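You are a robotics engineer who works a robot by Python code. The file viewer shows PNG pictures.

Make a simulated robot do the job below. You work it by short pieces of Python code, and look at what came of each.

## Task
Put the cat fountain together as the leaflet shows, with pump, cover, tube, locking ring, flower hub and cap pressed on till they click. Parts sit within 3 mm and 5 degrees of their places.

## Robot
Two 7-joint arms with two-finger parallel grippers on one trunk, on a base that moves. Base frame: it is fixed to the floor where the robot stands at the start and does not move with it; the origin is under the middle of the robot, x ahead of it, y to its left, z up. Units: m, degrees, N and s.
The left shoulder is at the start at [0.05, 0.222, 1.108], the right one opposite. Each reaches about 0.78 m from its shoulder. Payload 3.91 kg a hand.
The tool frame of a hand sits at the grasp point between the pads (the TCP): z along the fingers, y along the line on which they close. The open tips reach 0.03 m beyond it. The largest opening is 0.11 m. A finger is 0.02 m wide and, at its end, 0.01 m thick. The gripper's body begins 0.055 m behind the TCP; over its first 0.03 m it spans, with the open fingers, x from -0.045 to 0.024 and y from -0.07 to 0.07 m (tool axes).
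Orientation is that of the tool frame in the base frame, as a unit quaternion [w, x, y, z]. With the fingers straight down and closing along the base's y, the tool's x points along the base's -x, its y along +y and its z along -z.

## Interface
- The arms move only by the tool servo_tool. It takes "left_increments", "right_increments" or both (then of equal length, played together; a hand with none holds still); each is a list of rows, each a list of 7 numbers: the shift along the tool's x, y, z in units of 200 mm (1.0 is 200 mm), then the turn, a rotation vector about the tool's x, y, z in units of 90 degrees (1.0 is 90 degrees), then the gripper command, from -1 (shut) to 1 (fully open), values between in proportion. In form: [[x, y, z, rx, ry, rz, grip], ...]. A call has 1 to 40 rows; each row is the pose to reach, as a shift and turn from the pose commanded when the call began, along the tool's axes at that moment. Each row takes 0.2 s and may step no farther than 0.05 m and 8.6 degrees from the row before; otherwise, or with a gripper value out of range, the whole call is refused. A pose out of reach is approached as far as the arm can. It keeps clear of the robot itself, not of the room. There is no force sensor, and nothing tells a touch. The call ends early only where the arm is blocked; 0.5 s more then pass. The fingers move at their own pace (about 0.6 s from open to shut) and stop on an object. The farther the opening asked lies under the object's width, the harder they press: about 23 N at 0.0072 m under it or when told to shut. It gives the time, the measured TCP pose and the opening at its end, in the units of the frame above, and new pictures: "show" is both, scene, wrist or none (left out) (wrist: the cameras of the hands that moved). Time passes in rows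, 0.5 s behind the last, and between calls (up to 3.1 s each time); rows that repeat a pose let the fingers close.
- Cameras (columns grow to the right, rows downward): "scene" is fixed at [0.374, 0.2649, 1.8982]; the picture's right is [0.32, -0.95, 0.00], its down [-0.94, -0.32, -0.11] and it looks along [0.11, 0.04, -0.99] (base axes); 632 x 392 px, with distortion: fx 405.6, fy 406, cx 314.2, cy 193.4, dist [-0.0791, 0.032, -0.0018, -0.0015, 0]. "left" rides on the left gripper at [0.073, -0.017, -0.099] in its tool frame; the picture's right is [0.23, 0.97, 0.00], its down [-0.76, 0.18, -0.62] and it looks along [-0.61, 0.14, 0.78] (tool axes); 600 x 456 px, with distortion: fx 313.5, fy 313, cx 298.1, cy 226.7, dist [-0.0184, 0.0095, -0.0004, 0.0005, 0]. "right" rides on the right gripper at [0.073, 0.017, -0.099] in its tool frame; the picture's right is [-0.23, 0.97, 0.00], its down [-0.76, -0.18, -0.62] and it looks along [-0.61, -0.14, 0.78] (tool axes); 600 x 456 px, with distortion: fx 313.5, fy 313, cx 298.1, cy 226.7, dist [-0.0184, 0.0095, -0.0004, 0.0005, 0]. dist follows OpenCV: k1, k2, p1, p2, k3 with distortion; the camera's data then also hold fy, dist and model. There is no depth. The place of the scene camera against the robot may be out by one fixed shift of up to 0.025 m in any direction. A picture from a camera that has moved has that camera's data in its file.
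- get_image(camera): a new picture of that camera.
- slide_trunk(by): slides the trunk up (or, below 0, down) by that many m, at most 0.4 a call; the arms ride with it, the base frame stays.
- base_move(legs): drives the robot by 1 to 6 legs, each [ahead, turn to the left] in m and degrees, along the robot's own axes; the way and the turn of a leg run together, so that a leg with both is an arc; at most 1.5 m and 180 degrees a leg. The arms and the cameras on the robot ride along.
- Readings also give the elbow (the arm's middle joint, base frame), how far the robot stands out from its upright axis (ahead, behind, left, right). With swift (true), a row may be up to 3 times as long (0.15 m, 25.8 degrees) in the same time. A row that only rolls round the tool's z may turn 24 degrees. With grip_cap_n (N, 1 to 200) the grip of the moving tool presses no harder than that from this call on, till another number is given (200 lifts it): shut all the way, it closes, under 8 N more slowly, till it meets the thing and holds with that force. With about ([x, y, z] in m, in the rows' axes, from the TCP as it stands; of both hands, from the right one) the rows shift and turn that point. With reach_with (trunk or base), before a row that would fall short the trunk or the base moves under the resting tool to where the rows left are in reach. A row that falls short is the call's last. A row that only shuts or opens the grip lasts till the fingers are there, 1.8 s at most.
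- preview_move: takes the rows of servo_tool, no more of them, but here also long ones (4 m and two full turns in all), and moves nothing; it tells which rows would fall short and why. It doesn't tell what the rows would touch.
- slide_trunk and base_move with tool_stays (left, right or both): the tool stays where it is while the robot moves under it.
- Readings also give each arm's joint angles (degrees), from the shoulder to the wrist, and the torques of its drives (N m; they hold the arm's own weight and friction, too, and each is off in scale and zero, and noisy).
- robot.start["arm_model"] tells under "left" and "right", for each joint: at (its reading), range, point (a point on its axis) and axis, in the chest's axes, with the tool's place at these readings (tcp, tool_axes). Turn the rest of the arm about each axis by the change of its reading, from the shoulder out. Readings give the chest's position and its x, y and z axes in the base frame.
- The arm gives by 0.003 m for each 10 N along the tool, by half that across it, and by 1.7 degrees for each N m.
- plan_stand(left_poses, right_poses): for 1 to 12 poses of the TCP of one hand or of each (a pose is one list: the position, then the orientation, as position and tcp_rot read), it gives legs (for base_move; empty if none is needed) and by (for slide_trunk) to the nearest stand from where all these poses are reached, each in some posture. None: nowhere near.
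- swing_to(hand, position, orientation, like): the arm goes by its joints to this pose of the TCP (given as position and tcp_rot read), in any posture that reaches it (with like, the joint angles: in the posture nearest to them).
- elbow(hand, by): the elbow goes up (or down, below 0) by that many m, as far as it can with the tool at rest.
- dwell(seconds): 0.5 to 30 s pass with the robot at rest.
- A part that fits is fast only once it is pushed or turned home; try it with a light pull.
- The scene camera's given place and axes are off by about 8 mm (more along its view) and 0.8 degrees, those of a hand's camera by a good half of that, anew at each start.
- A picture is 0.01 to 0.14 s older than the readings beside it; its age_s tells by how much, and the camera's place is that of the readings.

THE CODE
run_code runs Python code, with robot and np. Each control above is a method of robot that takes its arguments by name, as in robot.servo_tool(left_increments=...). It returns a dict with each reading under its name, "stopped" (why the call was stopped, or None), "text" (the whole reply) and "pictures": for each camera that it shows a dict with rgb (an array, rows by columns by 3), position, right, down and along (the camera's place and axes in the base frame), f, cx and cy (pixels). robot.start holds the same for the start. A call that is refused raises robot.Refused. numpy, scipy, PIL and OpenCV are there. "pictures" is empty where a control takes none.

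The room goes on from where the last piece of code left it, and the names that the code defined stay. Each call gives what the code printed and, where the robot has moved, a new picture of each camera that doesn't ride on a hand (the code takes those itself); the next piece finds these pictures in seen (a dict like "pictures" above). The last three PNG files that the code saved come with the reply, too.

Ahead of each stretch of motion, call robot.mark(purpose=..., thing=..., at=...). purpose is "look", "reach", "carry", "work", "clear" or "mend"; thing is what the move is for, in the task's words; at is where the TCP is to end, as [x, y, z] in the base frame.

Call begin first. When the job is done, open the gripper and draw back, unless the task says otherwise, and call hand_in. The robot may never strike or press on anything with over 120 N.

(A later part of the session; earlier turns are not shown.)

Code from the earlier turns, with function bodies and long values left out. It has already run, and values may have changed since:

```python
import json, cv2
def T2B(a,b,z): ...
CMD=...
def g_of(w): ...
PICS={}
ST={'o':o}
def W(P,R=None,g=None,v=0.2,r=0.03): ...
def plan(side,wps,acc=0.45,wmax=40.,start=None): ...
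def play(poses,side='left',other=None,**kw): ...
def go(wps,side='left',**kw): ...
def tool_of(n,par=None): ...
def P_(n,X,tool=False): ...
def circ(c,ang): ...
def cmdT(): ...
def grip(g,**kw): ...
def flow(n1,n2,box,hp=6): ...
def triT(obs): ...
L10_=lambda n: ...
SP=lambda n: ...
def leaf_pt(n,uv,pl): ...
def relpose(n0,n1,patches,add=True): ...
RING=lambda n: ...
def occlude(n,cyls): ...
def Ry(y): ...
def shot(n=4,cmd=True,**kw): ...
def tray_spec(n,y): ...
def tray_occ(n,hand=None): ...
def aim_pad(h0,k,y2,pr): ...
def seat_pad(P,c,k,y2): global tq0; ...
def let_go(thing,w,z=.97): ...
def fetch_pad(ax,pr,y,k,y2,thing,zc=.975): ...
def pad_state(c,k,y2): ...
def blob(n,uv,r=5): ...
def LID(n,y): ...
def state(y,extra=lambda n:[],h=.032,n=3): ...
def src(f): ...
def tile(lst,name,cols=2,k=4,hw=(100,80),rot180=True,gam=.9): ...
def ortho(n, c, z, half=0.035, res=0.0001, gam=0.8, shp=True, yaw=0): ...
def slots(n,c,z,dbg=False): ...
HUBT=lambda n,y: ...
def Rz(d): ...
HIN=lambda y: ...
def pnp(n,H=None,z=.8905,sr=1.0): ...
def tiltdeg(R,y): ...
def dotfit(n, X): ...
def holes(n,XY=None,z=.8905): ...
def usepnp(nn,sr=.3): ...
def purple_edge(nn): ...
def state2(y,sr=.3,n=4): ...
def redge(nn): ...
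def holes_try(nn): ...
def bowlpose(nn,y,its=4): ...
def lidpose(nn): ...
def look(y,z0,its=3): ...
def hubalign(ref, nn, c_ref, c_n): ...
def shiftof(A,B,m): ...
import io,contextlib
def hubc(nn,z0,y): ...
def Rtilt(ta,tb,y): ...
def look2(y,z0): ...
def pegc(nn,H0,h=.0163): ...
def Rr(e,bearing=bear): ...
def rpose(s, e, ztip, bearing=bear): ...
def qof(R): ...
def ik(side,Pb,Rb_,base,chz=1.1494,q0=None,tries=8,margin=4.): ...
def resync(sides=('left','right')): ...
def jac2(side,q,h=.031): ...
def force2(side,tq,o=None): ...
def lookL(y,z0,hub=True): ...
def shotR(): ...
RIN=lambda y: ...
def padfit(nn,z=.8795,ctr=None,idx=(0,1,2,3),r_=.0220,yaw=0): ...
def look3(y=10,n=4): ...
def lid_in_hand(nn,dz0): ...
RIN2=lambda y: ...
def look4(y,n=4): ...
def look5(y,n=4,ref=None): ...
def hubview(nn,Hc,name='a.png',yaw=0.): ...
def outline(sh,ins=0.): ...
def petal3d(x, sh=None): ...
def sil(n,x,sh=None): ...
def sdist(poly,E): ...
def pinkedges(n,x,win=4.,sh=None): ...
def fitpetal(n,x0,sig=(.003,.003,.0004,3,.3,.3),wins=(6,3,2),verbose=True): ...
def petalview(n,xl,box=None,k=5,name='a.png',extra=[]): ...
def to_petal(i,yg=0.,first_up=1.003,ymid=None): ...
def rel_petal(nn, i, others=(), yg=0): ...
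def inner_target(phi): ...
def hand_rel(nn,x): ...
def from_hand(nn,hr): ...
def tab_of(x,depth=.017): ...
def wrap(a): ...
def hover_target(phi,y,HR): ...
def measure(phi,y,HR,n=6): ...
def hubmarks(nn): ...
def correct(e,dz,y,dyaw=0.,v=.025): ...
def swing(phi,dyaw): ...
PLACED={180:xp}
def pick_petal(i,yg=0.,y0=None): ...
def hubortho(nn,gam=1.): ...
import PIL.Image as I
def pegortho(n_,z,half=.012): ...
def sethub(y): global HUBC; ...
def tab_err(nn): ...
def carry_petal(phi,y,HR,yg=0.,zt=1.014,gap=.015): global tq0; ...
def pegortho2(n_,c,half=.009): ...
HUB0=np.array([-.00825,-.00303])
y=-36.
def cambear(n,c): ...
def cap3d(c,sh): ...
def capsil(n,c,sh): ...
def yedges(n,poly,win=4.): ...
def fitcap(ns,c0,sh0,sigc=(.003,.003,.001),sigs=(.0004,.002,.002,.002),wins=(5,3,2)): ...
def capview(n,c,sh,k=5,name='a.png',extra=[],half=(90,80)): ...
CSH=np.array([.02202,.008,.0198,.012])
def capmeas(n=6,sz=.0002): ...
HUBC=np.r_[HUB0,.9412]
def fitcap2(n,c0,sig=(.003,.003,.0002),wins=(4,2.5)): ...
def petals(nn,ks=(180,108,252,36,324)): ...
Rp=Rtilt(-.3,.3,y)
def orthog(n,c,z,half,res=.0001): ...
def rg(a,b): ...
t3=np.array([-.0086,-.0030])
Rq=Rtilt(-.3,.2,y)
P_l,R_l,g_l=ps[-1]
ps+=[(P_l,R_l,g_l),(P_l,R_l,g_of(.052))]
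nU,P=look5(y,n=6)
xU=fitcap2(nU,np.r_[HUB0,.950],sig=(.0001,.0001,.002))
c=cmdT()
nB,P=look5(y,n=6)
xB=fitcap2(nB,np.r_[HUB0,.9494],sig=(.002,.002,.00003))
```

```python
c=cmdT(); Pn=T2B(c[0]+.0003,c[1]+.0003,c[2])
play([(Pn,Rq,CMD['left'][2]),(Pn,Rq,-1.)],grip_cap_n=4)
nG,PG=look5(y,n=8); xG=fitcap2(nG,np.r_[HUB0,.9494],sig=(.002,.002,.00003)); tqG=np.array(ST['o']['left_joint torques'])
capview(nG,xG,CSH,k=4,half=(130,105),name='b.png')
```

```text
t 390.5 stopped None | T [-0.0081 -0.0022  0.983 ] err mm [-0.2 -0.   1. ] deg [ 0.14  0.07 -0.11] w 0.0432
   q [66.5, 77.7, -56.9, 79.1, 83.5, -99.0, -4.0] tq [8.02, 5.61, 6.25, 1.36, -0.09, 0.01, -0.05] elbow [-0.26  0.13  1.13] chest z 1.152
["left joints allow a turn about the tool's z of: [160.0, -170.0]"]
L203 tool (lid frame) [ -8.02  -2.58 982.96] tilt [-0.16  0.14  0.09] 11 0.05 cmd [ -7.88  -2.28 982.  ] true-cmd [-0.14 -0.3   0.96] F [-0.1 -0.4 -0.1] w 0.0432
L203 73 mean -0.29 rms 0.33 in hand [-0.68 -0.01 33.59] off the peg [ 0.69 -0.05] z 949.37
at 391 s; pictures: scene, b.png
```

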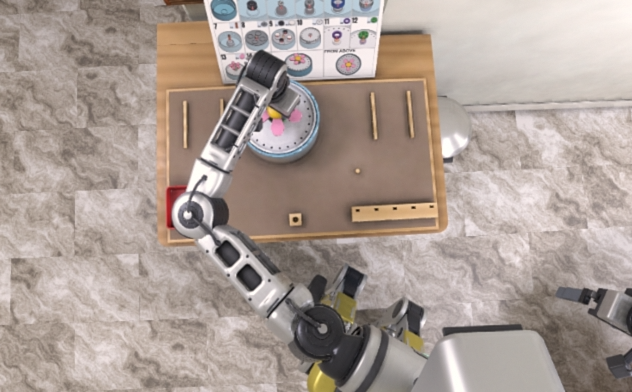

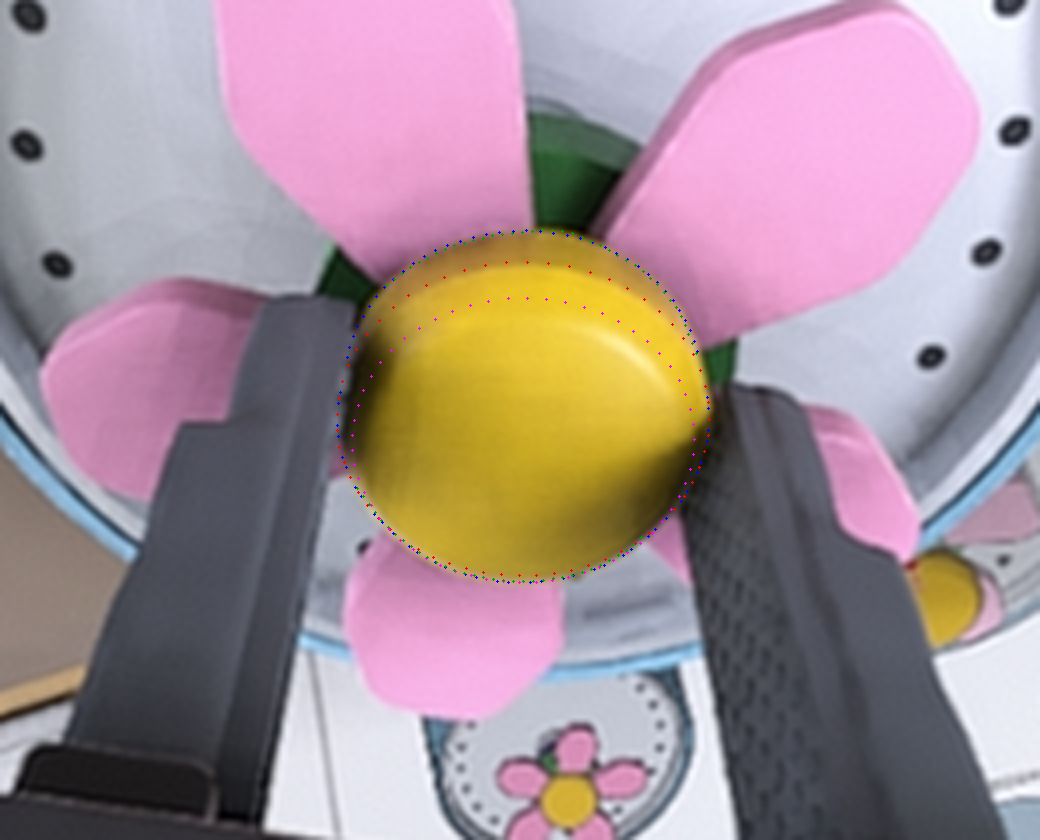

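```python
c=cmdT(); go([W(T2B(c[0],c[1],c[2]+.0014),Rq,v=.003)])
nP,PP=look5(y,n=8); xP=fitcap2(nP,np.r_[HUB0,.9494],sig=(.002,.002,.00003))
print('hand rose mm',np.round((PP-PG)*1e3,2),'force',force2('left',tqG))
A=[orthog(n_,HUB0,.955,.068,.00015) for n_ in (nG,nP)]
I.fromarray(rg(A[0],A[1])).save('a.png')
for nm,bx in (('cap',(285,160,365,235)),('petal108',(345,100,430,170)),('petal180',(240,70,330,150)),('holes left',(195,100,225,190))):
    print(nm,flow(nG,nP,bx))
```

```text
t 391.2 stopped None | T [-0.008  -0.0021  0.983 ] err mm [-0.2  0.1 -0.4] deg [ 0.14  0.07 -0.11] w 0.0432
   q [66.5, 77.7, -56.9, 79.1, 83.5, -99.0, -4.0] tq [9.08, 5.36, 7.03, 1.18, -0.08, -0.07, -0.06] elbow [-0.26  0.13  1.13] chest z 1.1519
["left joints allow a turn about the tool's z of: [160.0, -170.0]"]
L204 tool (lid frame) [ -7.98  -2.6  982.93] tilt [-0.12  0.19  0.09] 11 0.05 cmd [ -7.88  -2.28 983.4 ] true-cmd [-0.1  -0.32 -0.47] F [ 0.2 -0.5 -2.7] w 0.0432
L204 73 mean -0.3 rms 0.33 in hand [-0.67 -0.   33.56] off the peg [ 0.7  -0.03] z 949.37
hand rose mm [ 0.04 -0.02 -0.03] force [ 0.3 -0.1 -2.6]
cap [-0.   -0.02  1.  ]
petal108 [-0.09  0.1   1.  ]
petal180 [0.01 0.01 1.  ]
holes left [-0.03  0.01  1.  ]
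at 391 s; pictures: scene, a.png
```

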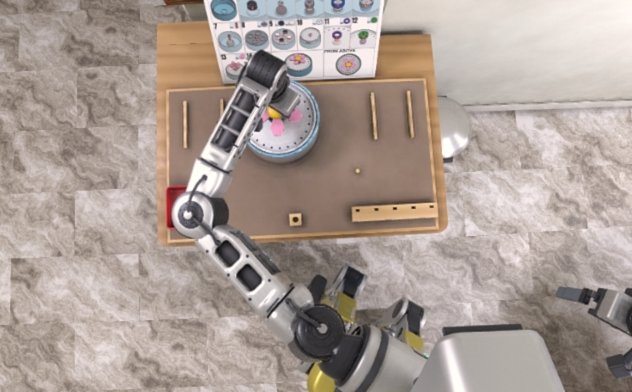

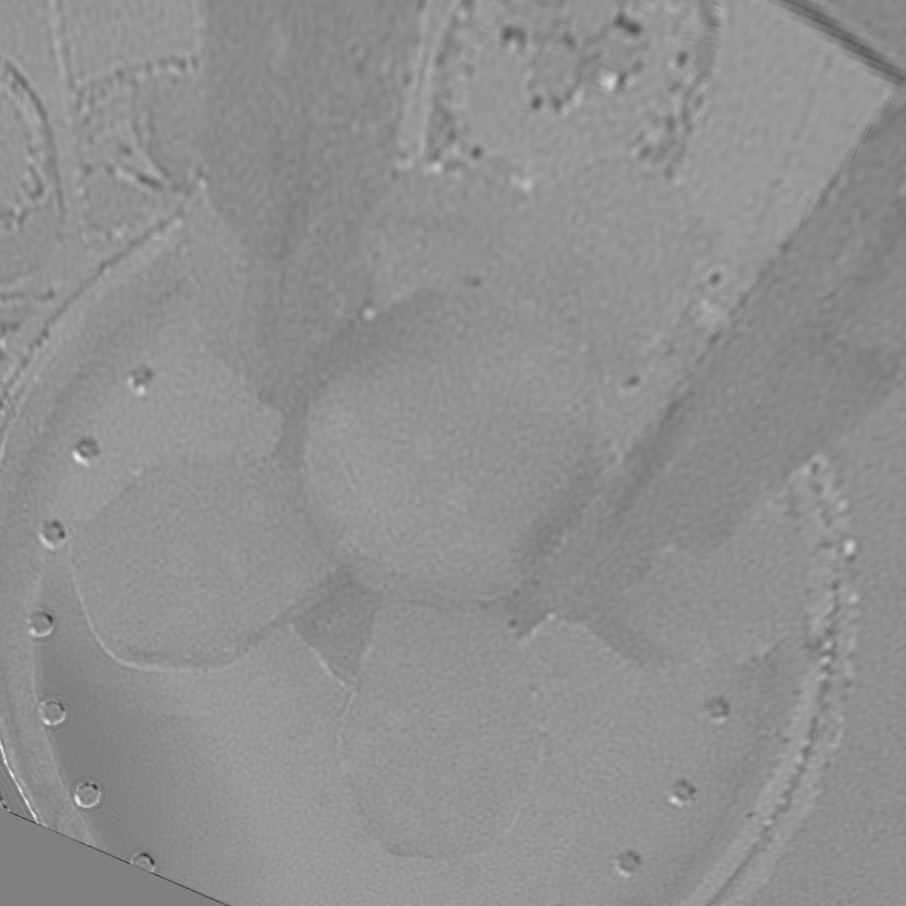

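```python
c=cmdT(); go([W(T2B(c[0],c[1],c[2]+.0008),Rq,v=.003)])
nP,PP=look5(y,n=8); xP=fitcap2(nP,np.r_[HUB0,.9494],sig=(.002,.002,.00003))
print('hand rose mm',np.round((PP-PG)*1e3,2),'force',force2('left',tqG))
for nm,bx in (('cap',(285,160,365,235)),('petal108',(345,100,430,170)),('petal180',(240,70,330,150)),('holes left',(195,100,225,190))):
    print(nm,flow(nG,nP,bx))
```

```text
t 391.8 stopped None | T [-0.008  -0.0021  0.983 ] err mm [-0.2  0.1 -1.2] deg [ 0.14  0.07 -0.11] w 0.0432
   q [66.5, 77.7, -56.9, 79.1, 83.5, -99.1, -4.0] tq [10.45, 5.57, 7.63, 0.84, -0.16, -0.13, -0.11] elbow [-0.26  0.13  1.13] chest z 1.1519
["left joints allow a turn about the tool's z of: [160.0, -170.0]"]
L205 tool (lid frame) [ -8.04  -2.59 982.96] tilt [-0.11  0.19  0.09] 11 0.05 cmd [ -7.88  -2.28 984.2 ] true-cmd [-0.16 -0.31 -1.24] F [ 0.1 -1.  -5.5] w 0.0432
L205 73 mean -0.29 rms 0.33 in hand [-0.68  0.01 33.59] off the peg [ 0.66 -0.02] z 949.37
hand rose mm [-0.01 -0.01 -0.  ] force [ 0.2 -0.6 -5.3]
cap [-0.    0.01  1.  ]
petal108 [-0.09  0.16  1.  ]
petal180 [0.01 0.01 1.  ]
holes left [-0.06  0.07  0.99]
at 392 s; pictures: scene
```

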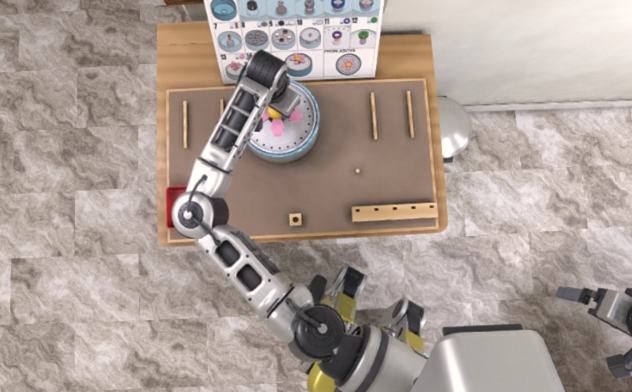

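```python
c=cmdT(); robot.mark(purpose='clear',thing='cap',at=list(map(float,T2B(-.20,.02,1.09))))
P_l,R_l,_=CMD['left']
ps=[(P_l,R_l,g_of(.062))]; play(ps,grip_cap_n=200)
nR,PR=look5(y,n=8)
go([W(T2B(c[0],c[1],1.035),Ry(y),g_of(.10),v=.12)])
nF,PF=look5(y,n=8)
I.fromarray(cv2.resize(PICS[nF]['rgb'],None,fx=1.8,fy=1.8,interpolation=cv2.INTER_CUBIC)).save('a.png')
FIN={}
for k in (180,108,252,36,324): FIN[k]=fitpetal(nF,PLACED[k],sig=(.0008,.0008,.0006,2,5,1.5),wins=(5,3,2))
```

```text
t 392.6 stopped None | T [-0.0077 -0.0024  0.985 ] err mm [ 0.2 -0.   0.8] deg [ 0.14  0.07 -0.11] w 0.0621
   q [66.8, 77.5, -56.7, 78.9, 83.4, -99.5, -4.1] tq [7.72, 4.79, 6.23, 1.25, 0.03, -0.01, -0.1] elbow [-0.26  0.13  1.13] chest z 1.152
["left joints allow a turn about the tool's z of: [160.0, -170.0]"]
L206 tool (lid frame) [ -7.91  -2.45 985.23] tilt [-0.18  0.16  0.08] 12 0.05 cmd [ -7.88  -2.28 984.2 ] true-cmd [-0.03 -0.17  1.03] F [0.2 0.1 0.6] w 0.0621
t 393.8 stopped None | T [-0.0087 -0.003   1.0351] err mm [-0.5 -1.   0.1] deg [ 0.31 -0.27  0.01] w 0.0999
   q [72.9, 75.9, -53.6, 78.0, 81.1, -108.2, -4.3] tq [8.21, 3.38, 6.02, 1.07, 0.0, -0.07, -0.09] elbow [-0.26  0.12  1.13] chest z 1.152
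["left joints allow a turn about the tool's z of: [160.0, -170.0]"]
L207 tool (lid frame) [  -8.52   -2.36 1035.25] tilt [ 0.24 -0.55  0.1 ] 14 0.05 cmd [  -7.88   -2.28 1035.  ] true-cmd [-0.64 -0.08  0.25] F [0.3 0.1 0.7] w 0.0999
L207 petal [-23.87  -3.38 949.35] [180.05   5.03  -0.63] 80 mean 0.02 rms 0.18
L207 petal [-12.97  12.2  949.08] [106.99   6.74  -1.98] 69 mean -0.01 rms 0.12
L207 petal [-13.16 -18.85 948.9 ] [-107.15    5.06   -0.02] 53 mean -0.03 rms 0.15
L207 petal [  5.54   6.18 949.71] [35.57  6.15  0.23] 50 mean 0.01 rms 0.25
L207 petal [  5.02 -13.19 950.39] [-35.97   6.47  -0.15] 42 mean 0.05 rms 0.31
at 394 s; pictures: scene, a.png
```

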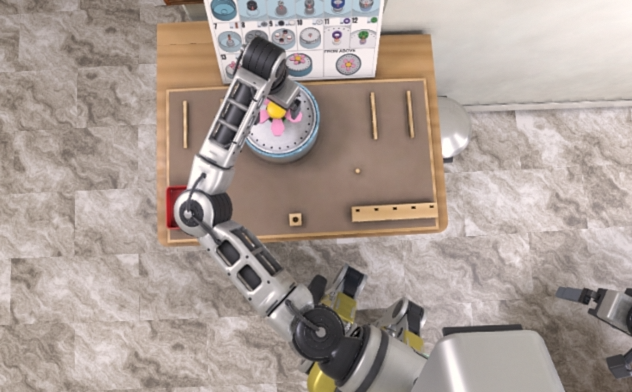

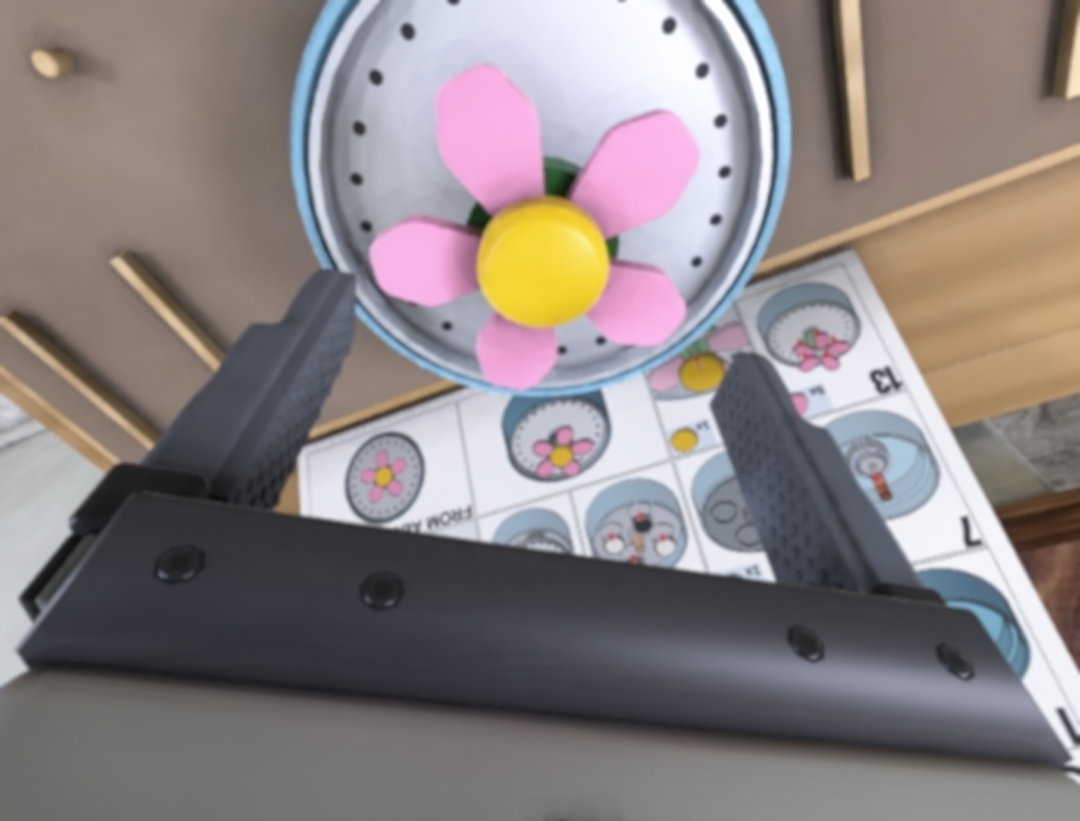

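```python
for n_ in ('L195','L196','L200','L201','L202','L203','L205','L206','L207'):
    with contextlib.redirect_stdout(io.StringIO()):
        xs={k:fitpetal(n_,PLACED[k],sig=(.0008,.0008,.0006,2,5,1.5),wins=(5,3,2)) for k in (180,108,324)}
        xc=fitcap2(n_,np.r_[HUB0+[.0003,0],.950],sig=(.00003,.00003,.002))
    print(n_,round(tool_of(n_)[0][2]*1e3,1),'cap z',round(xc[2]*1e3,2),{k:(round(v[4],2),round(v[2]*1e3,2)) for k,v in xs.items()})
A=[orthog(n_,HUB0,.9475,.068,.00015) for n_ in ('L195','L202','L206')]
I.fromarray(np.hstack([rg(A[0],A[1]),rg(A[1],A[2])])).save('a.png')
```

```text
L195 982.2 cap z 950.15 {180: (np.float64(5.29), np.float64(949.82)), 108: (np.float64(5.84), np.float64(949.24)), 324: (np.float64(4.83), np.float64(949.47))}
code180:45: RuntimeWarning: Mean of empty slice.
  if verbose: print(n,'petal',np.round(x[:3]*1e3,2),np.round(x[3:],2),len(E),'mean',round(r.mean(),2),'rms',round(r.std(),2))
numpy/_core/_methods.py:144: RuntimeWarning: invalid value encountered in scalar divide
  ret = ret.dtype.type(ret / rcount)
numpy/_core/_methods.py:222: RuntimeWarning: Degrees of freedom <= 0 for slice
  ret = _var(a, axis=axis, dtype=dtype, out=out, ddof=ddof,
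numpy/_core/_methods.py:180: RuntimeWarning: invalid value encountered in divide
  arrmean = um.true_divide(arrmean, div, out=arrmean,
numpy/_core/_methods.py:214: RuntimeWarning: invalid value encountered in scalar divide
  ret = ret.dtype.type(ret / rcount)
L196 1000.3 cap z 950.37 {180: (np.float64(5.05), np.float64(949.62)), 108: (np.float64(6.02), np.float64(948.99)), 324: (np.float64(4.89), np.float64(949.85))}
L200 1000.0 cap z 948.99 {180: (np.float64(3.0), np.float64(949.39)), 108: (np.float64(4.17), np.float64(948.99)), 324: (np.float64(2.9), np.float64(949.64))}
L201 982.3 cap z 949.38 {180: (np.float64(2.95), np.float64(949.51)), 108: (np.float64(4.07), np.float64(949.11)), 324: (np.float64(3.23), np.float64(950.02))}
L202 982.5 cap z 949.38 {180: (np.float64(3.21), np.float64(949.45)), 108: (np.float64(4.15), np.float64(949.18)), 324: (np.float64(2.97), np.float64(949.89))}
L203 983.0 cap z 949.37 {180: (np.float64(2.81), np.float64(949.25)), 108: (np.float64(3.97), np.float64(949.02)), 324: (np.float64(3.4), np.float64(949.55))}
L205 983.0 cap z 949.32 {180: (np.float64(2.39), np.float64(949.26)), 108: (np.float64(3.94), np.float64(948.91)), 324: (np.float64(3.23), np.float64(949.42))}
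L206 985.2 cap z 950.31 {180: (np.float64(5.31), np.float64(949.78)), 108: (np.float64(5.62), np.float64(949.29)), 324: (np.float64(4.88), np.float64(949.89))}
L207 1035.3 cap z 950.15 {180: (np.float64(5.03), np.float64(949.35)), 108: (np.float64(6.74), np.float64(949.08)), 324: (np.float64(6.47), np.float64(950.39))}
at 394 s; pictures: a.png
```

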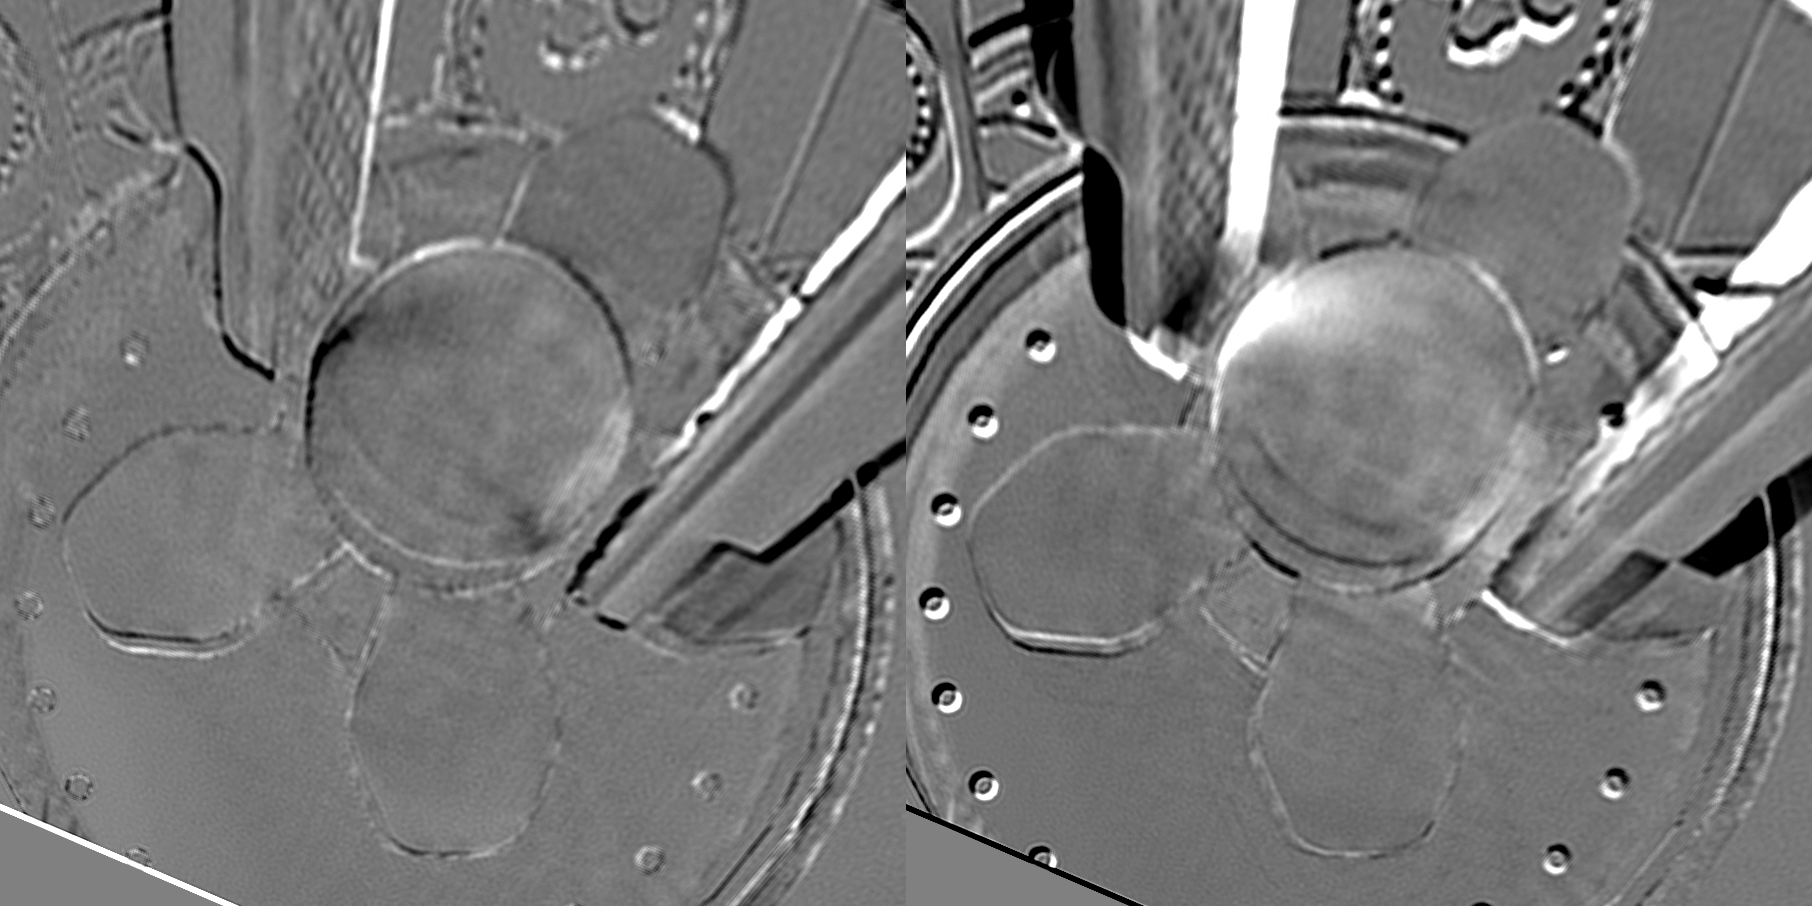

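```python
t3=np.array([-.0082,-.00255])
robot.mark(purpose='mend',thing='cap',at=list(map(float,T2B(*t3,.9815))))
go([W(T2B(*t3,1.000),Rq,g_of(.052),v=.1,r=.006),W(T2B(*t3,.9815),Rq,v=.05)])
tq0=np.array(ST['o']['left_joint torques'])
nB,P=look5(y,n=6); xB=fitcap2(nB,np.r_[HUB0,.9503],sig=(.002,.002,.00003))
capview(nB,xB,CSH,k=4,half=(130,105),name='b.png')
```

```text
t 395.2 stopped None | T [-0.0074 -0.0015  0.9819] err mm [0.4 1.3 0.4] deg [ 0.1  -0.27  0.01] w 0.0523
   q [65.1, 77.7, -55.5, 79.3, 83.2, -98.8, -3.9] tq [7.43, 5.98, 6.25, 1.37, 0.07, 0.12, -0.06] elbow [-0.26  0.13  1.13] chest z 1.152
["left joints allow a turn about the tool's z of: [160.0, -170.0]"]
L208 tool (lid frame) [ -8.21  -2.55 981.62] tilt [-0.15 -0.02  0.13] 11 0.05 cmd [ -8.2   -2.55 981.5 ] true-cmd [-0.01  0.    0.12] F [0. 0. 0.] w 0.0523
L208 103 mean -0.32 rms 0.64 in hand [-0.92  0.14 31.34] off the peg [ 0.88 -0.03] z 950.28
at 395 s; pictures: scene, b.png
```

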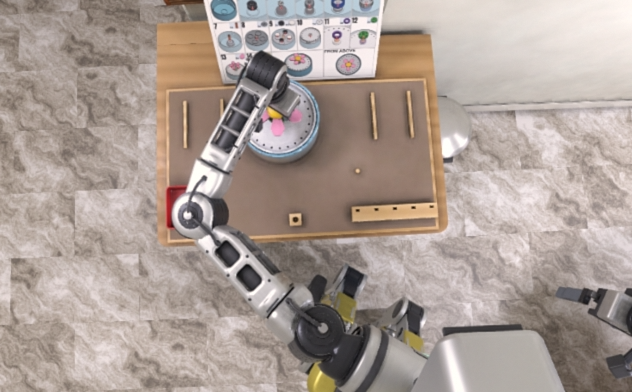

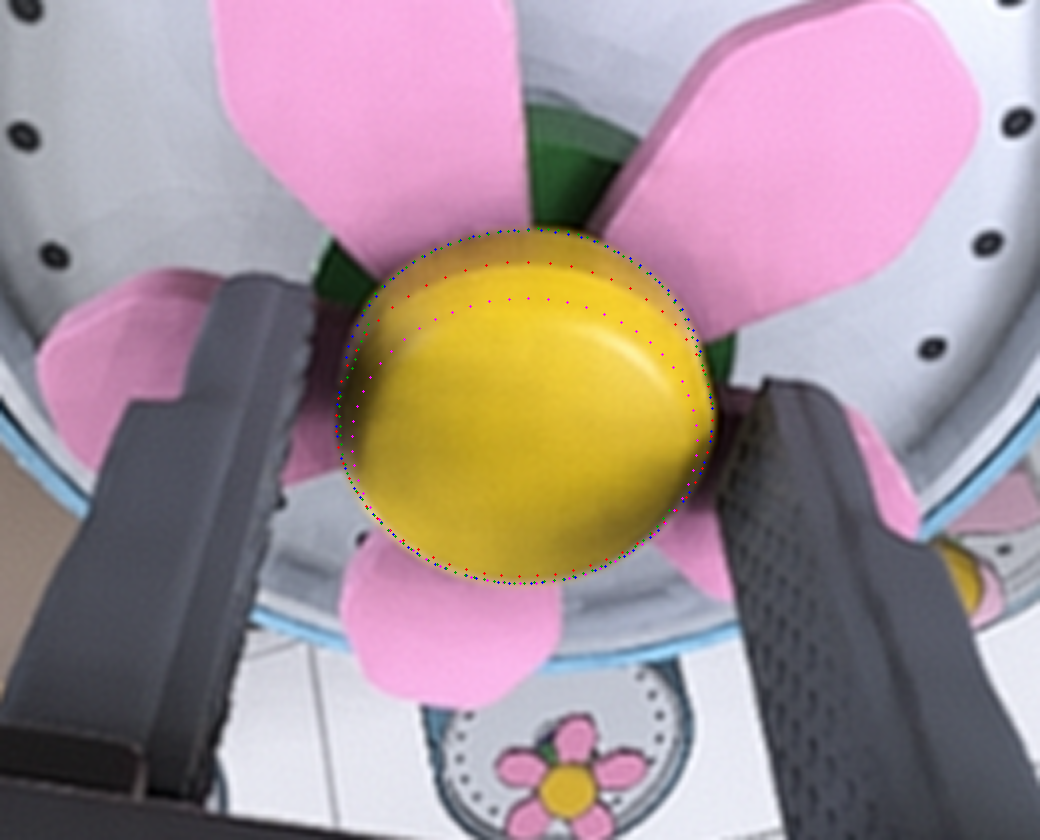

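```python
grip(-1,grip_cap_n=4)
nG,PG=look5(y,n=6); tqG=np.array(ST['o']['left_joint torques']); xG=fitcap2(nG,np.r_[HUB0,.9503],sig=(.002,.002,.00003))
c=cmdT(); go([W(T2B(c[0],c[1],c[2]+.0014),Rq,v=.004)])
nP,PP=look5(y,n=6); print('hand rose mm',np.round((PP-PG)*1e3,2),'force',force2('left',tqG))
print('cap in picture',flow(nG,nP,(285,160,365,235)))
A=[orthog(n_,HUB0,.9412,.068,.00015) for n_ in (nG,nP)]
I.fromarray(rg(A[0],A[1])).save('a.png')
```

```text
t 396.7 stopped None | T [-0.0075 -0.0015  0.9819] err mm [0.3 1.3 0.4] deg [ 0.1  -0.27  0.01] w 0.0427
   q [65.1, 77.7, -55.4, 79.3, 83.2, -98.8, -3.9] tq [8.26, 5.44, 6.31, 1.03, 0.04, -0.03, -0.07] elbow [-0.26  0.13  1.13] chest z 1.152
["left joints allow a turn about the tool's z of: [160.0, -170.0]"]
L209 tool (lid frame) [ -8.3   -2.42 981.49] tilt [-0.19 -0.03  0.12] 11 0.05 cmd [ -8.2   -2.55 981.5 ] true-cmd [-0.1   0.13 -0.01] F [ 0.4 -0.4 -1. ] w 0.0427
L209 71 mean -0.13 rms 0.28 in hand [-1.03  0.05 31.21] off the peg [ 0.83 -0.05] z 950.29
t 397.4 stopped None | T [-0.0085 -0.0027  0.982 ] err mm [-0.2 -0.2 -0.9] deg [ 0.1  -0.27  0.01] w 0.0433
   q [65.3, 77.6, -55.3, 79.4, 83.2, -99.2, -3.8] tq [8.51, 4.86, 6.34, 1.43, -0.07, -0.09, -0.03] elbow [-0.26  0.13  1.13] chest z 1.152
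["left joints allow a turn about the tool's z of: [160.0, -170.0]"]
L210 tool (lid frame) [ -8.39  -3.14 983.34] tilt [-0.2  -0.04  0.13] 11 0.06 cmd [ -8.2   -2.55 982.9 ] true-cmd [-0.19 -0.59  0.44] F [ 0.4 -0.7 -1.4] w 0.0433
hand rose mm [-0.1  -0.72  1.84] force [ 0.  -0.2 -0.4]
cap in picture [ 0.07 -0.25  0.98]
at 397 s; pictures: scene, a.png
```

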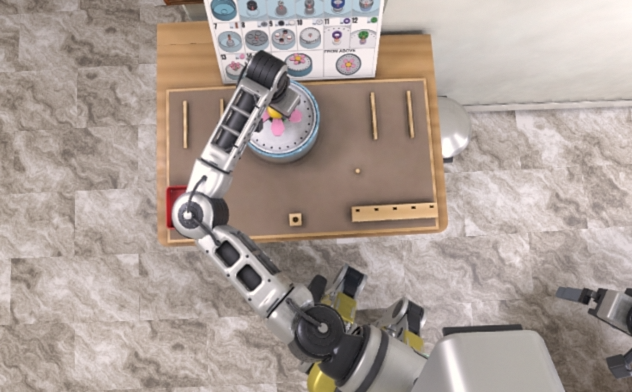

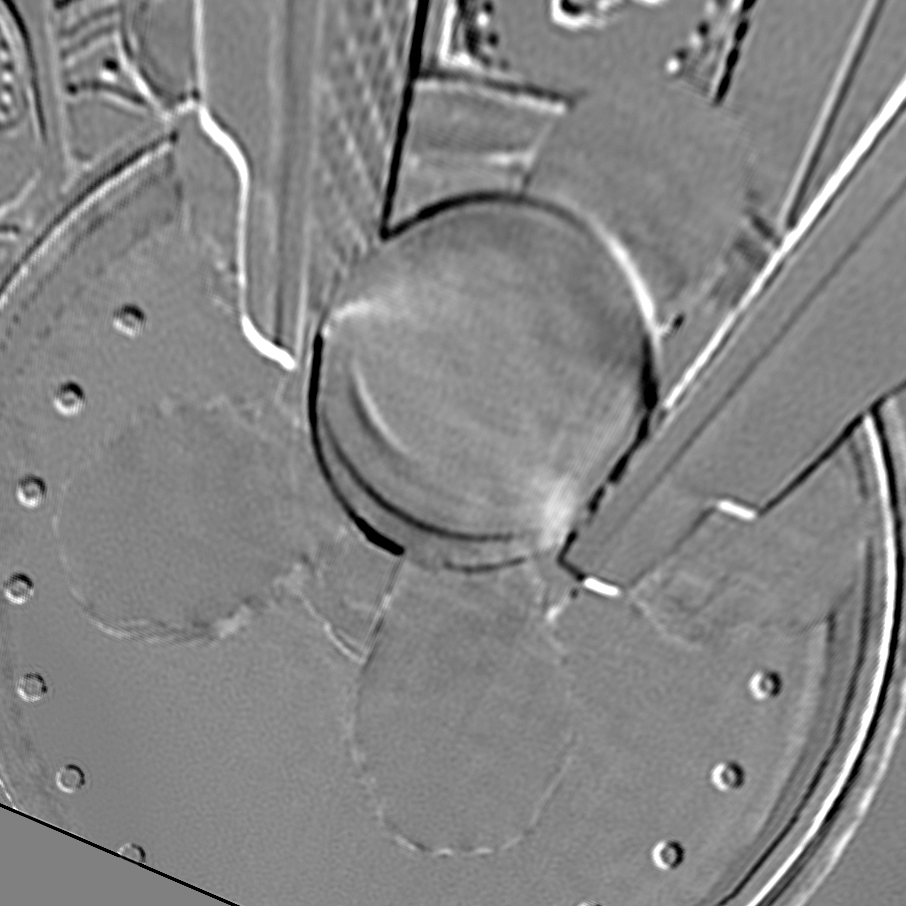

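```python
c=cmdT(); go([W(T2B(c[0],c[1]+.0002,.9930),Rq,v=.025)])
nn,P=look5(y,n=6); P,R=tool_of(nn)
CIN=np.array([-.0007,.00003,.0312]); c1=fitcap2(nn,P+R@CIN,sig=(.003,.003,.0001))
capview(nn,c1,CSH,k=4,half=(130,105),extra=[(P_(nn,circ(np.r_[HUBC,.0275],np.arange(0,360,6.))),(255,0,0))])
```

```text
t 398.3 stopped None | T [-0.0089 -0.0025  0.9931] err mm [-0.6 -0.4  0.1] deg [ 0.1  -0.27  0.01] w 0.0433
   q [66.5, 77.4, -54.6, 79.2, 82.9, -101.0, -3.9] tq [8.43, 4.79, 6.36, 1.01, -0.07, -0.07, -0.07] elbow [-0.26  0.13  1.13] chest z 1.152
["left joints allow a turn about the tool's z of: [160.0, -170.0]"]
L211 tool (lid frame) [ -8.46  -2.8  993.68] tilt [-0.16 -0.05  0.12] 11 0.05 cmd [ -8.2   -2.35 993.  ] true-cmd [-0.26 -0.45  0.68] F [ 0.3 -0.7 -1.1] w 0.0433
L211 73 mean 0.0 rms 0.2 in hand [-0.85 -0.06 31.2 ] off the peg [ 0.47 -0.4 ] z 962.47
at 398 s; pictures: scene, a.png
```

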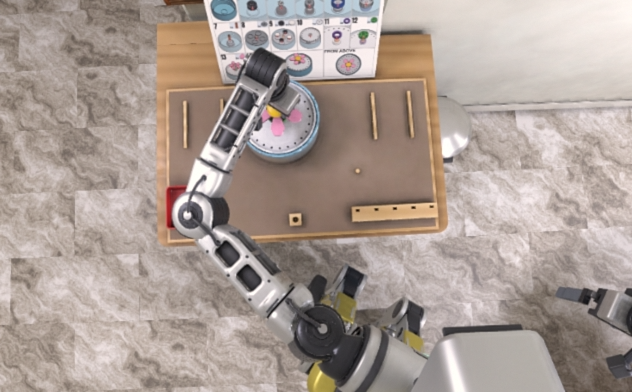

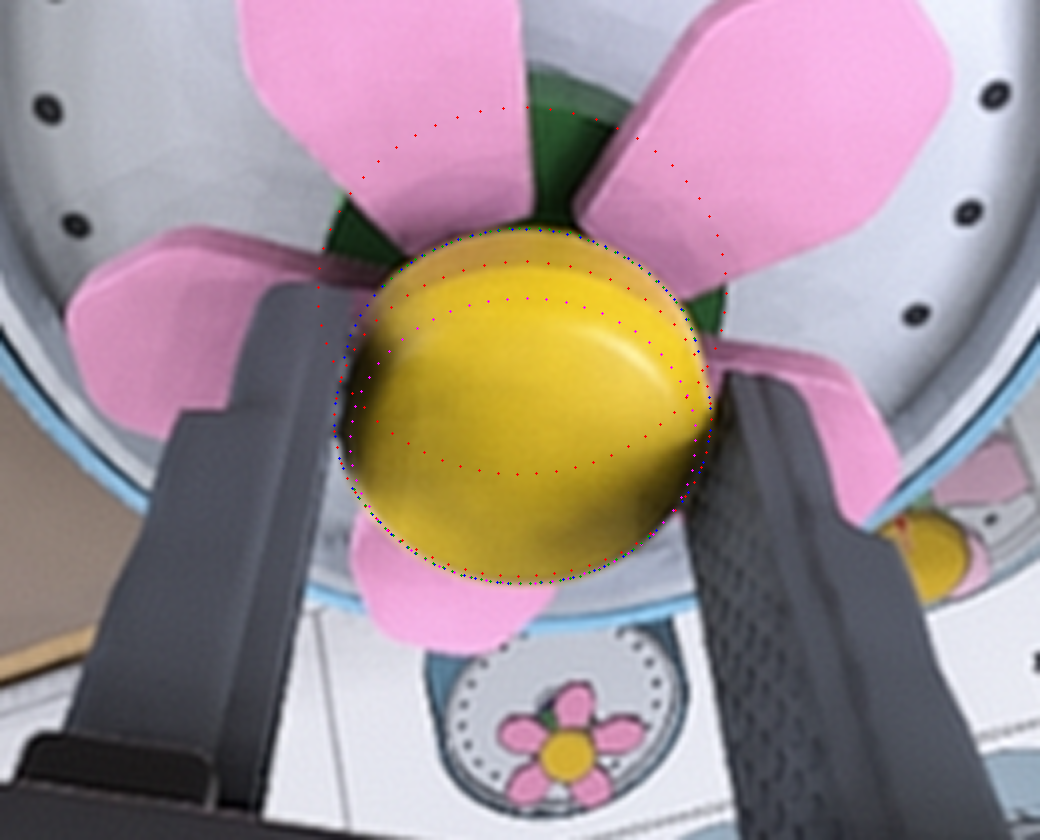

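```python
c=cmdT(); t2=c[:2]+np.array([-.0004,0.])
go([W(T2B(*t2,c[2]-.002),Rq,v=.015,r=.001),W(T2B(*t2,.9812),Rq,v=.015)])
nn,P=look5(y,n=6); P,R=tool_of(nn); c1=fitcap2(nn,P+R@CIN,sig=(.003,.003,.0001))
capview(nn,c1,CSH,k=4,half=(130,105))
```

```text
t 399.6 stopped None | T [-0.0082 -0.0017  0.9815] err mm [0.1 0.7 0.3] deg [ 0.11 -0.16  0.01] w 0.0433
   q [64.8, 77.8, -55.1, 79.5, 83.2, -98.9, -3.9] tq [7.72, 5.88, 6.41, 1.36, 0.01, 0.09, -0.07] elbow [-0.26  0.13  1.13] chest z 1.152
["left joints allow a turn about the tool's z of: [160.0, -170.0]"]
L212 tool (lid frame) [ -8.99  -2.33 981.54] tilt [-0.21 -0.07  0.12] 11 0.05 cmd [ -8.6   -2.35 981.2 ] true-cmd [-0.39  0.02  0.34] F [-0.  -0.2 -0.6] w 0.0433
L212 72 mean -0.06 rms 0.27 in hand [-1.1   0.06 31.34] off the peg [ 0.22 -0.01] z 950.2
at 400 s; pictures: scene, a.png
```

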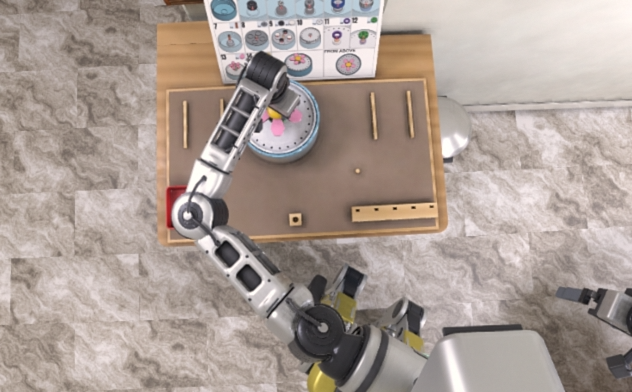

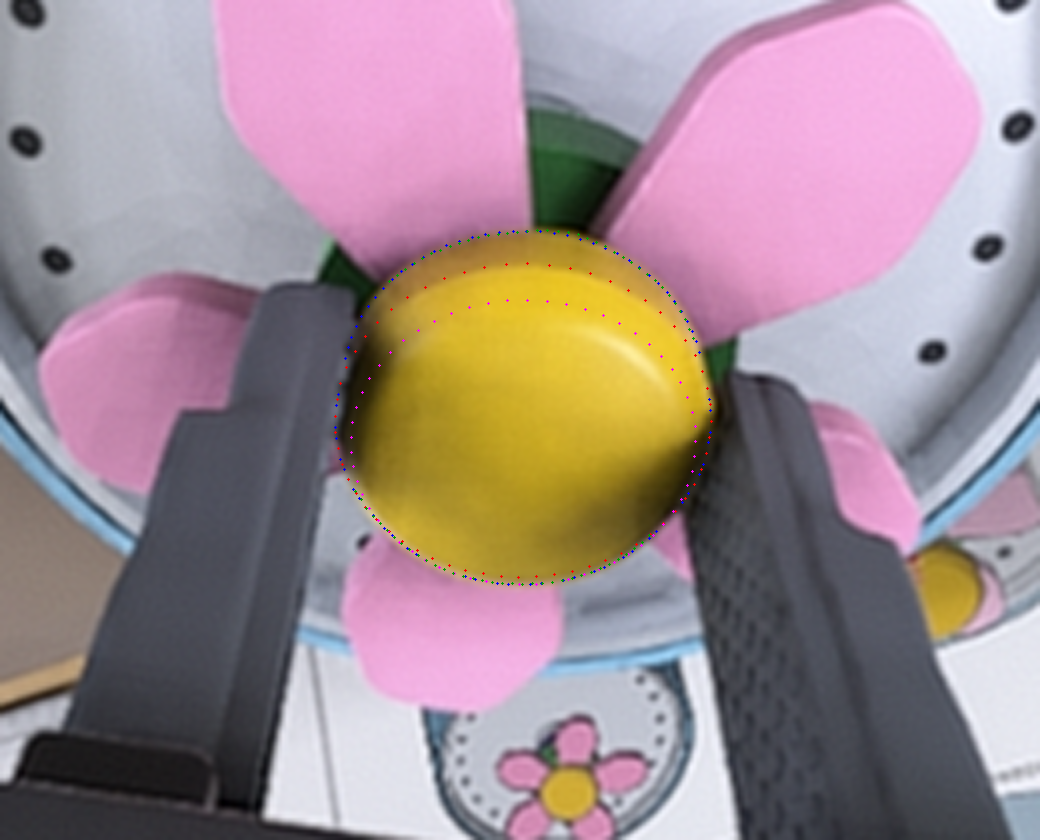

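```python
robot.mark(purpose='work',thing='cap',at=list(map(float,T2B(-.0084,-.0028,.9968))))
grip(g_of(.050))
t2=np.array([-.0084,-.0029])
ps=plan('left',[W(T2B(*t2,.9995),Rp,v=.07)]); P_l,R_l,g_l=ps[-1]
ps+= [(P_l,R_l,g_l),(P_l,R_l,g_of(.006))]
play(ps,grip_cap_n=200)
tq0=np.array(ST['o']['left_joint torques'])
go([W(T2B(t2[0]+.0002,t2[1]+.0002,.9862),Rtilt(-.2,.4,y),v=.012)])
nn,P=look5(y,n=6)
def state(n_,ks=(180,108,324)):
    with contextlib.redirect_stdout(io.StringIO()):
        xs={k:fitpetal(n_,PLACED[k],sig=(.0008,.0008,.0006,2,5,1.5),wins=(5,3,2)) for k in ks}
        xc=fitcap2(n_,np.r_[HUB0+[.0003,0],.950],sig=(.00003,.00003,.002))
    print(n_,'cap z',round(xc[2]*1e3,2),'droop',{k:float(round(v[4],2)) for k,v in xs.items()}); return xc
xc=state(nn,(180,108,252)); capview(nn,xc,CSH,k=4,half=(130,105))
```

```text
t 400.5 stopped None | T [-0.0083 -0.0016  0.9814] err mm [0.  0.8 0.2] deg [ 0.11 -0.16  0.01] w 0.0496
   q [64.8, 77.8, -55.1, 79.5, 83.2, -98.9, -3.9] tq [8.09, 5.39, 6.27, 0.95, 0.0, -0.04, -0.09] elbow [-0.26  0.13  1.13] chest z 1.152
["left joints allow a turn about the tool's z of: [160.0, -170.0]"]
t 401.9 stopped None | T [-0.0092 -0.0038  0.9995] err mm [-0.4 -1.1  0. ] deg [ 0.13 -0.37  0.01] w 0.0065
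   q [67.0, 77.2, -53.9, 79.2, 82.7, -102.2, -3.9] tq [7.84, 5.01, 6.23, 1.24, 0.03, 0.02, -0.06] elbow [-0.26  0.13  1.13] chest z 1.152
["left joints allow a turn about the tool's z of: [160.0, -170.0]"]
t 403.4 stopped None | T [-0.0088 -0.0032  0.9964] err mm [-0.4 -0.7 10.2] deg [ 0.27 -0.75  0.12] w 0.0065
   q [66.1, 77.4, -53.9, 79.3, 82.5, -101.1, -3.9] tq [1.21, 3.58, 0.74, 0.53, 0.05, -0.14, -0.08] elbow [-0.26  0.13  1.13] chest z 1.1517
["left joints allow a turn about the tool's z of: [160.0, -170.0]"]
L213 tool (lid frame) [ -8.94  -3.29 996.71] tilt [-0.14 -0.53  0.2 ] 12 0.07 cmd [ -8.2  -2.7 986.2] true-cmd [-0.74 -0.59 10.51] F [ 0.6 -0.4 17.9] w 0.0065
L213 cap z 949.18 droop {180: 3.69, 108: 4.97, 252: 2.88}
at 403 s; pictures: scene, a.png
```

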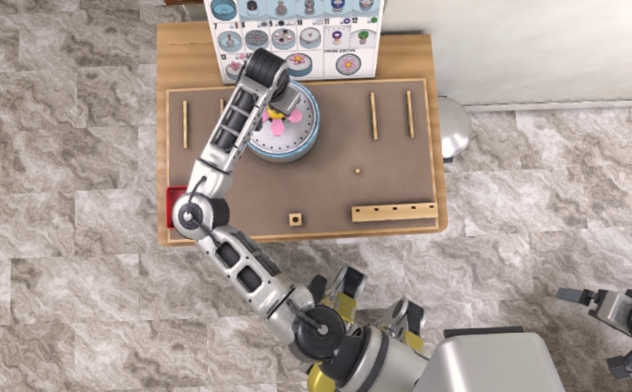

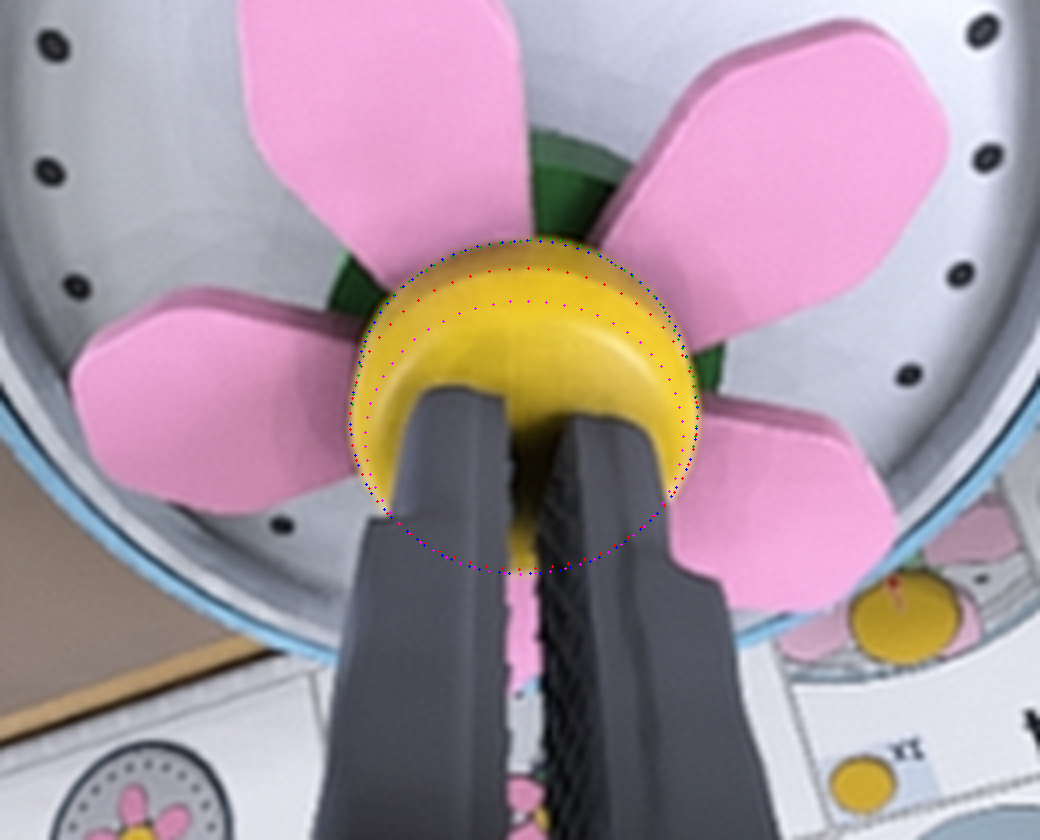

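```python
t3=np.array([-.0081,-.0025])
robot.mark(purpose='work',thing='cap',at=list(map(float,T2B(*t3,.9825))))
ps=plan('left',[W(T2B(-.0084,-.0028,.9990),Rq,v=.016)]); P_l,R_l,g_l=ps[-1]
ps+=[(P_l,R_l,g_l),(P_l,R_l,g_of(.052))]
play(ps)
nU,P=look5(y,n=8); state(nU,(180,108,252,36,324))
go([W(T2B(*t3,.9820),Rq,v=.05)])
tq0=np.array(ST['o']['left_joint torques'])
nB,P=look5(y,n=8); state(nB); xB=fitcap2(nB,np.r_[HUB0,.9494],sig=(.002,.002,.00003))
capview(nB,xB,CSH,k=4,half=(130,105),name='b.png')
```

```text
t 405.2 stopped None | T [-0.0098 -0.0041  0.9994] err mm [-0.8 -1.7  0.4] deg [ 0.13 -0.05  0.12] w 0.0521
   q [66.8, 77.1, -53.5, 78.9, 82.5, -102.5, -4.1] tq [7.58, 5.47, 6.34, 1.2, 0.02, 0.01, -0.08] elbow [-0.26  0.13  1.13] chest z 1.1509
["left joints allow a turn about the tool's z of: [160.0, -170.0]"]
L214 tool (lid frame) [  -8.81   -2.72 1000.08] tilt [-0.18  0.11  0.08] 12 0.05 cmd [ -8.4  -2.8 999. ] true-cmd [-0.41  0.08  1.08] F [ 0.  -0.1 -0. ] w 0.0521
L214 cap z 949.06 droop {180: 2.79, 108: 4.28, 252: 3.52, 36: 6.21, 324: 2.45}
t 406.1 stopped None | T [-0.008  -0.0024  0.982 ] err mm [0.  0.1 0. ] deg [0.14 0.07 0.12] w 0.0521
   q [64.3, 77.4, -54.2, 79.2, 82.9, -99.5, -4.0] tq [7.75, 6.05, 6.08, 1.46, 0.06, 0.07, -0.09] elbow [-0.26  0.13  1.13] chest z 1.1509
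["left joints allow a turn about the tool's z of: [160.0, -170.0]"]
L215 tool (lid frame) [ -8.56  -2.47 982.45] tilt [-0.09  0.22  0.11] 11 0.06 cmd [ -8.1  -2.5 982. ] true-cmd [-0.46  0.03  0.45] F [0. 0. 0.] w 0.0521
L215 cap z 949.42 droop {180: 3.01, 108: 3.78, 324: 3.05}
L215 101 mean -0.4 rms 0.63 in hand [-1.2  -0.04 33.08] off the peg [ 0.51 -0.23] z 949.37
at 406 s; pictures: scene, b.png
```

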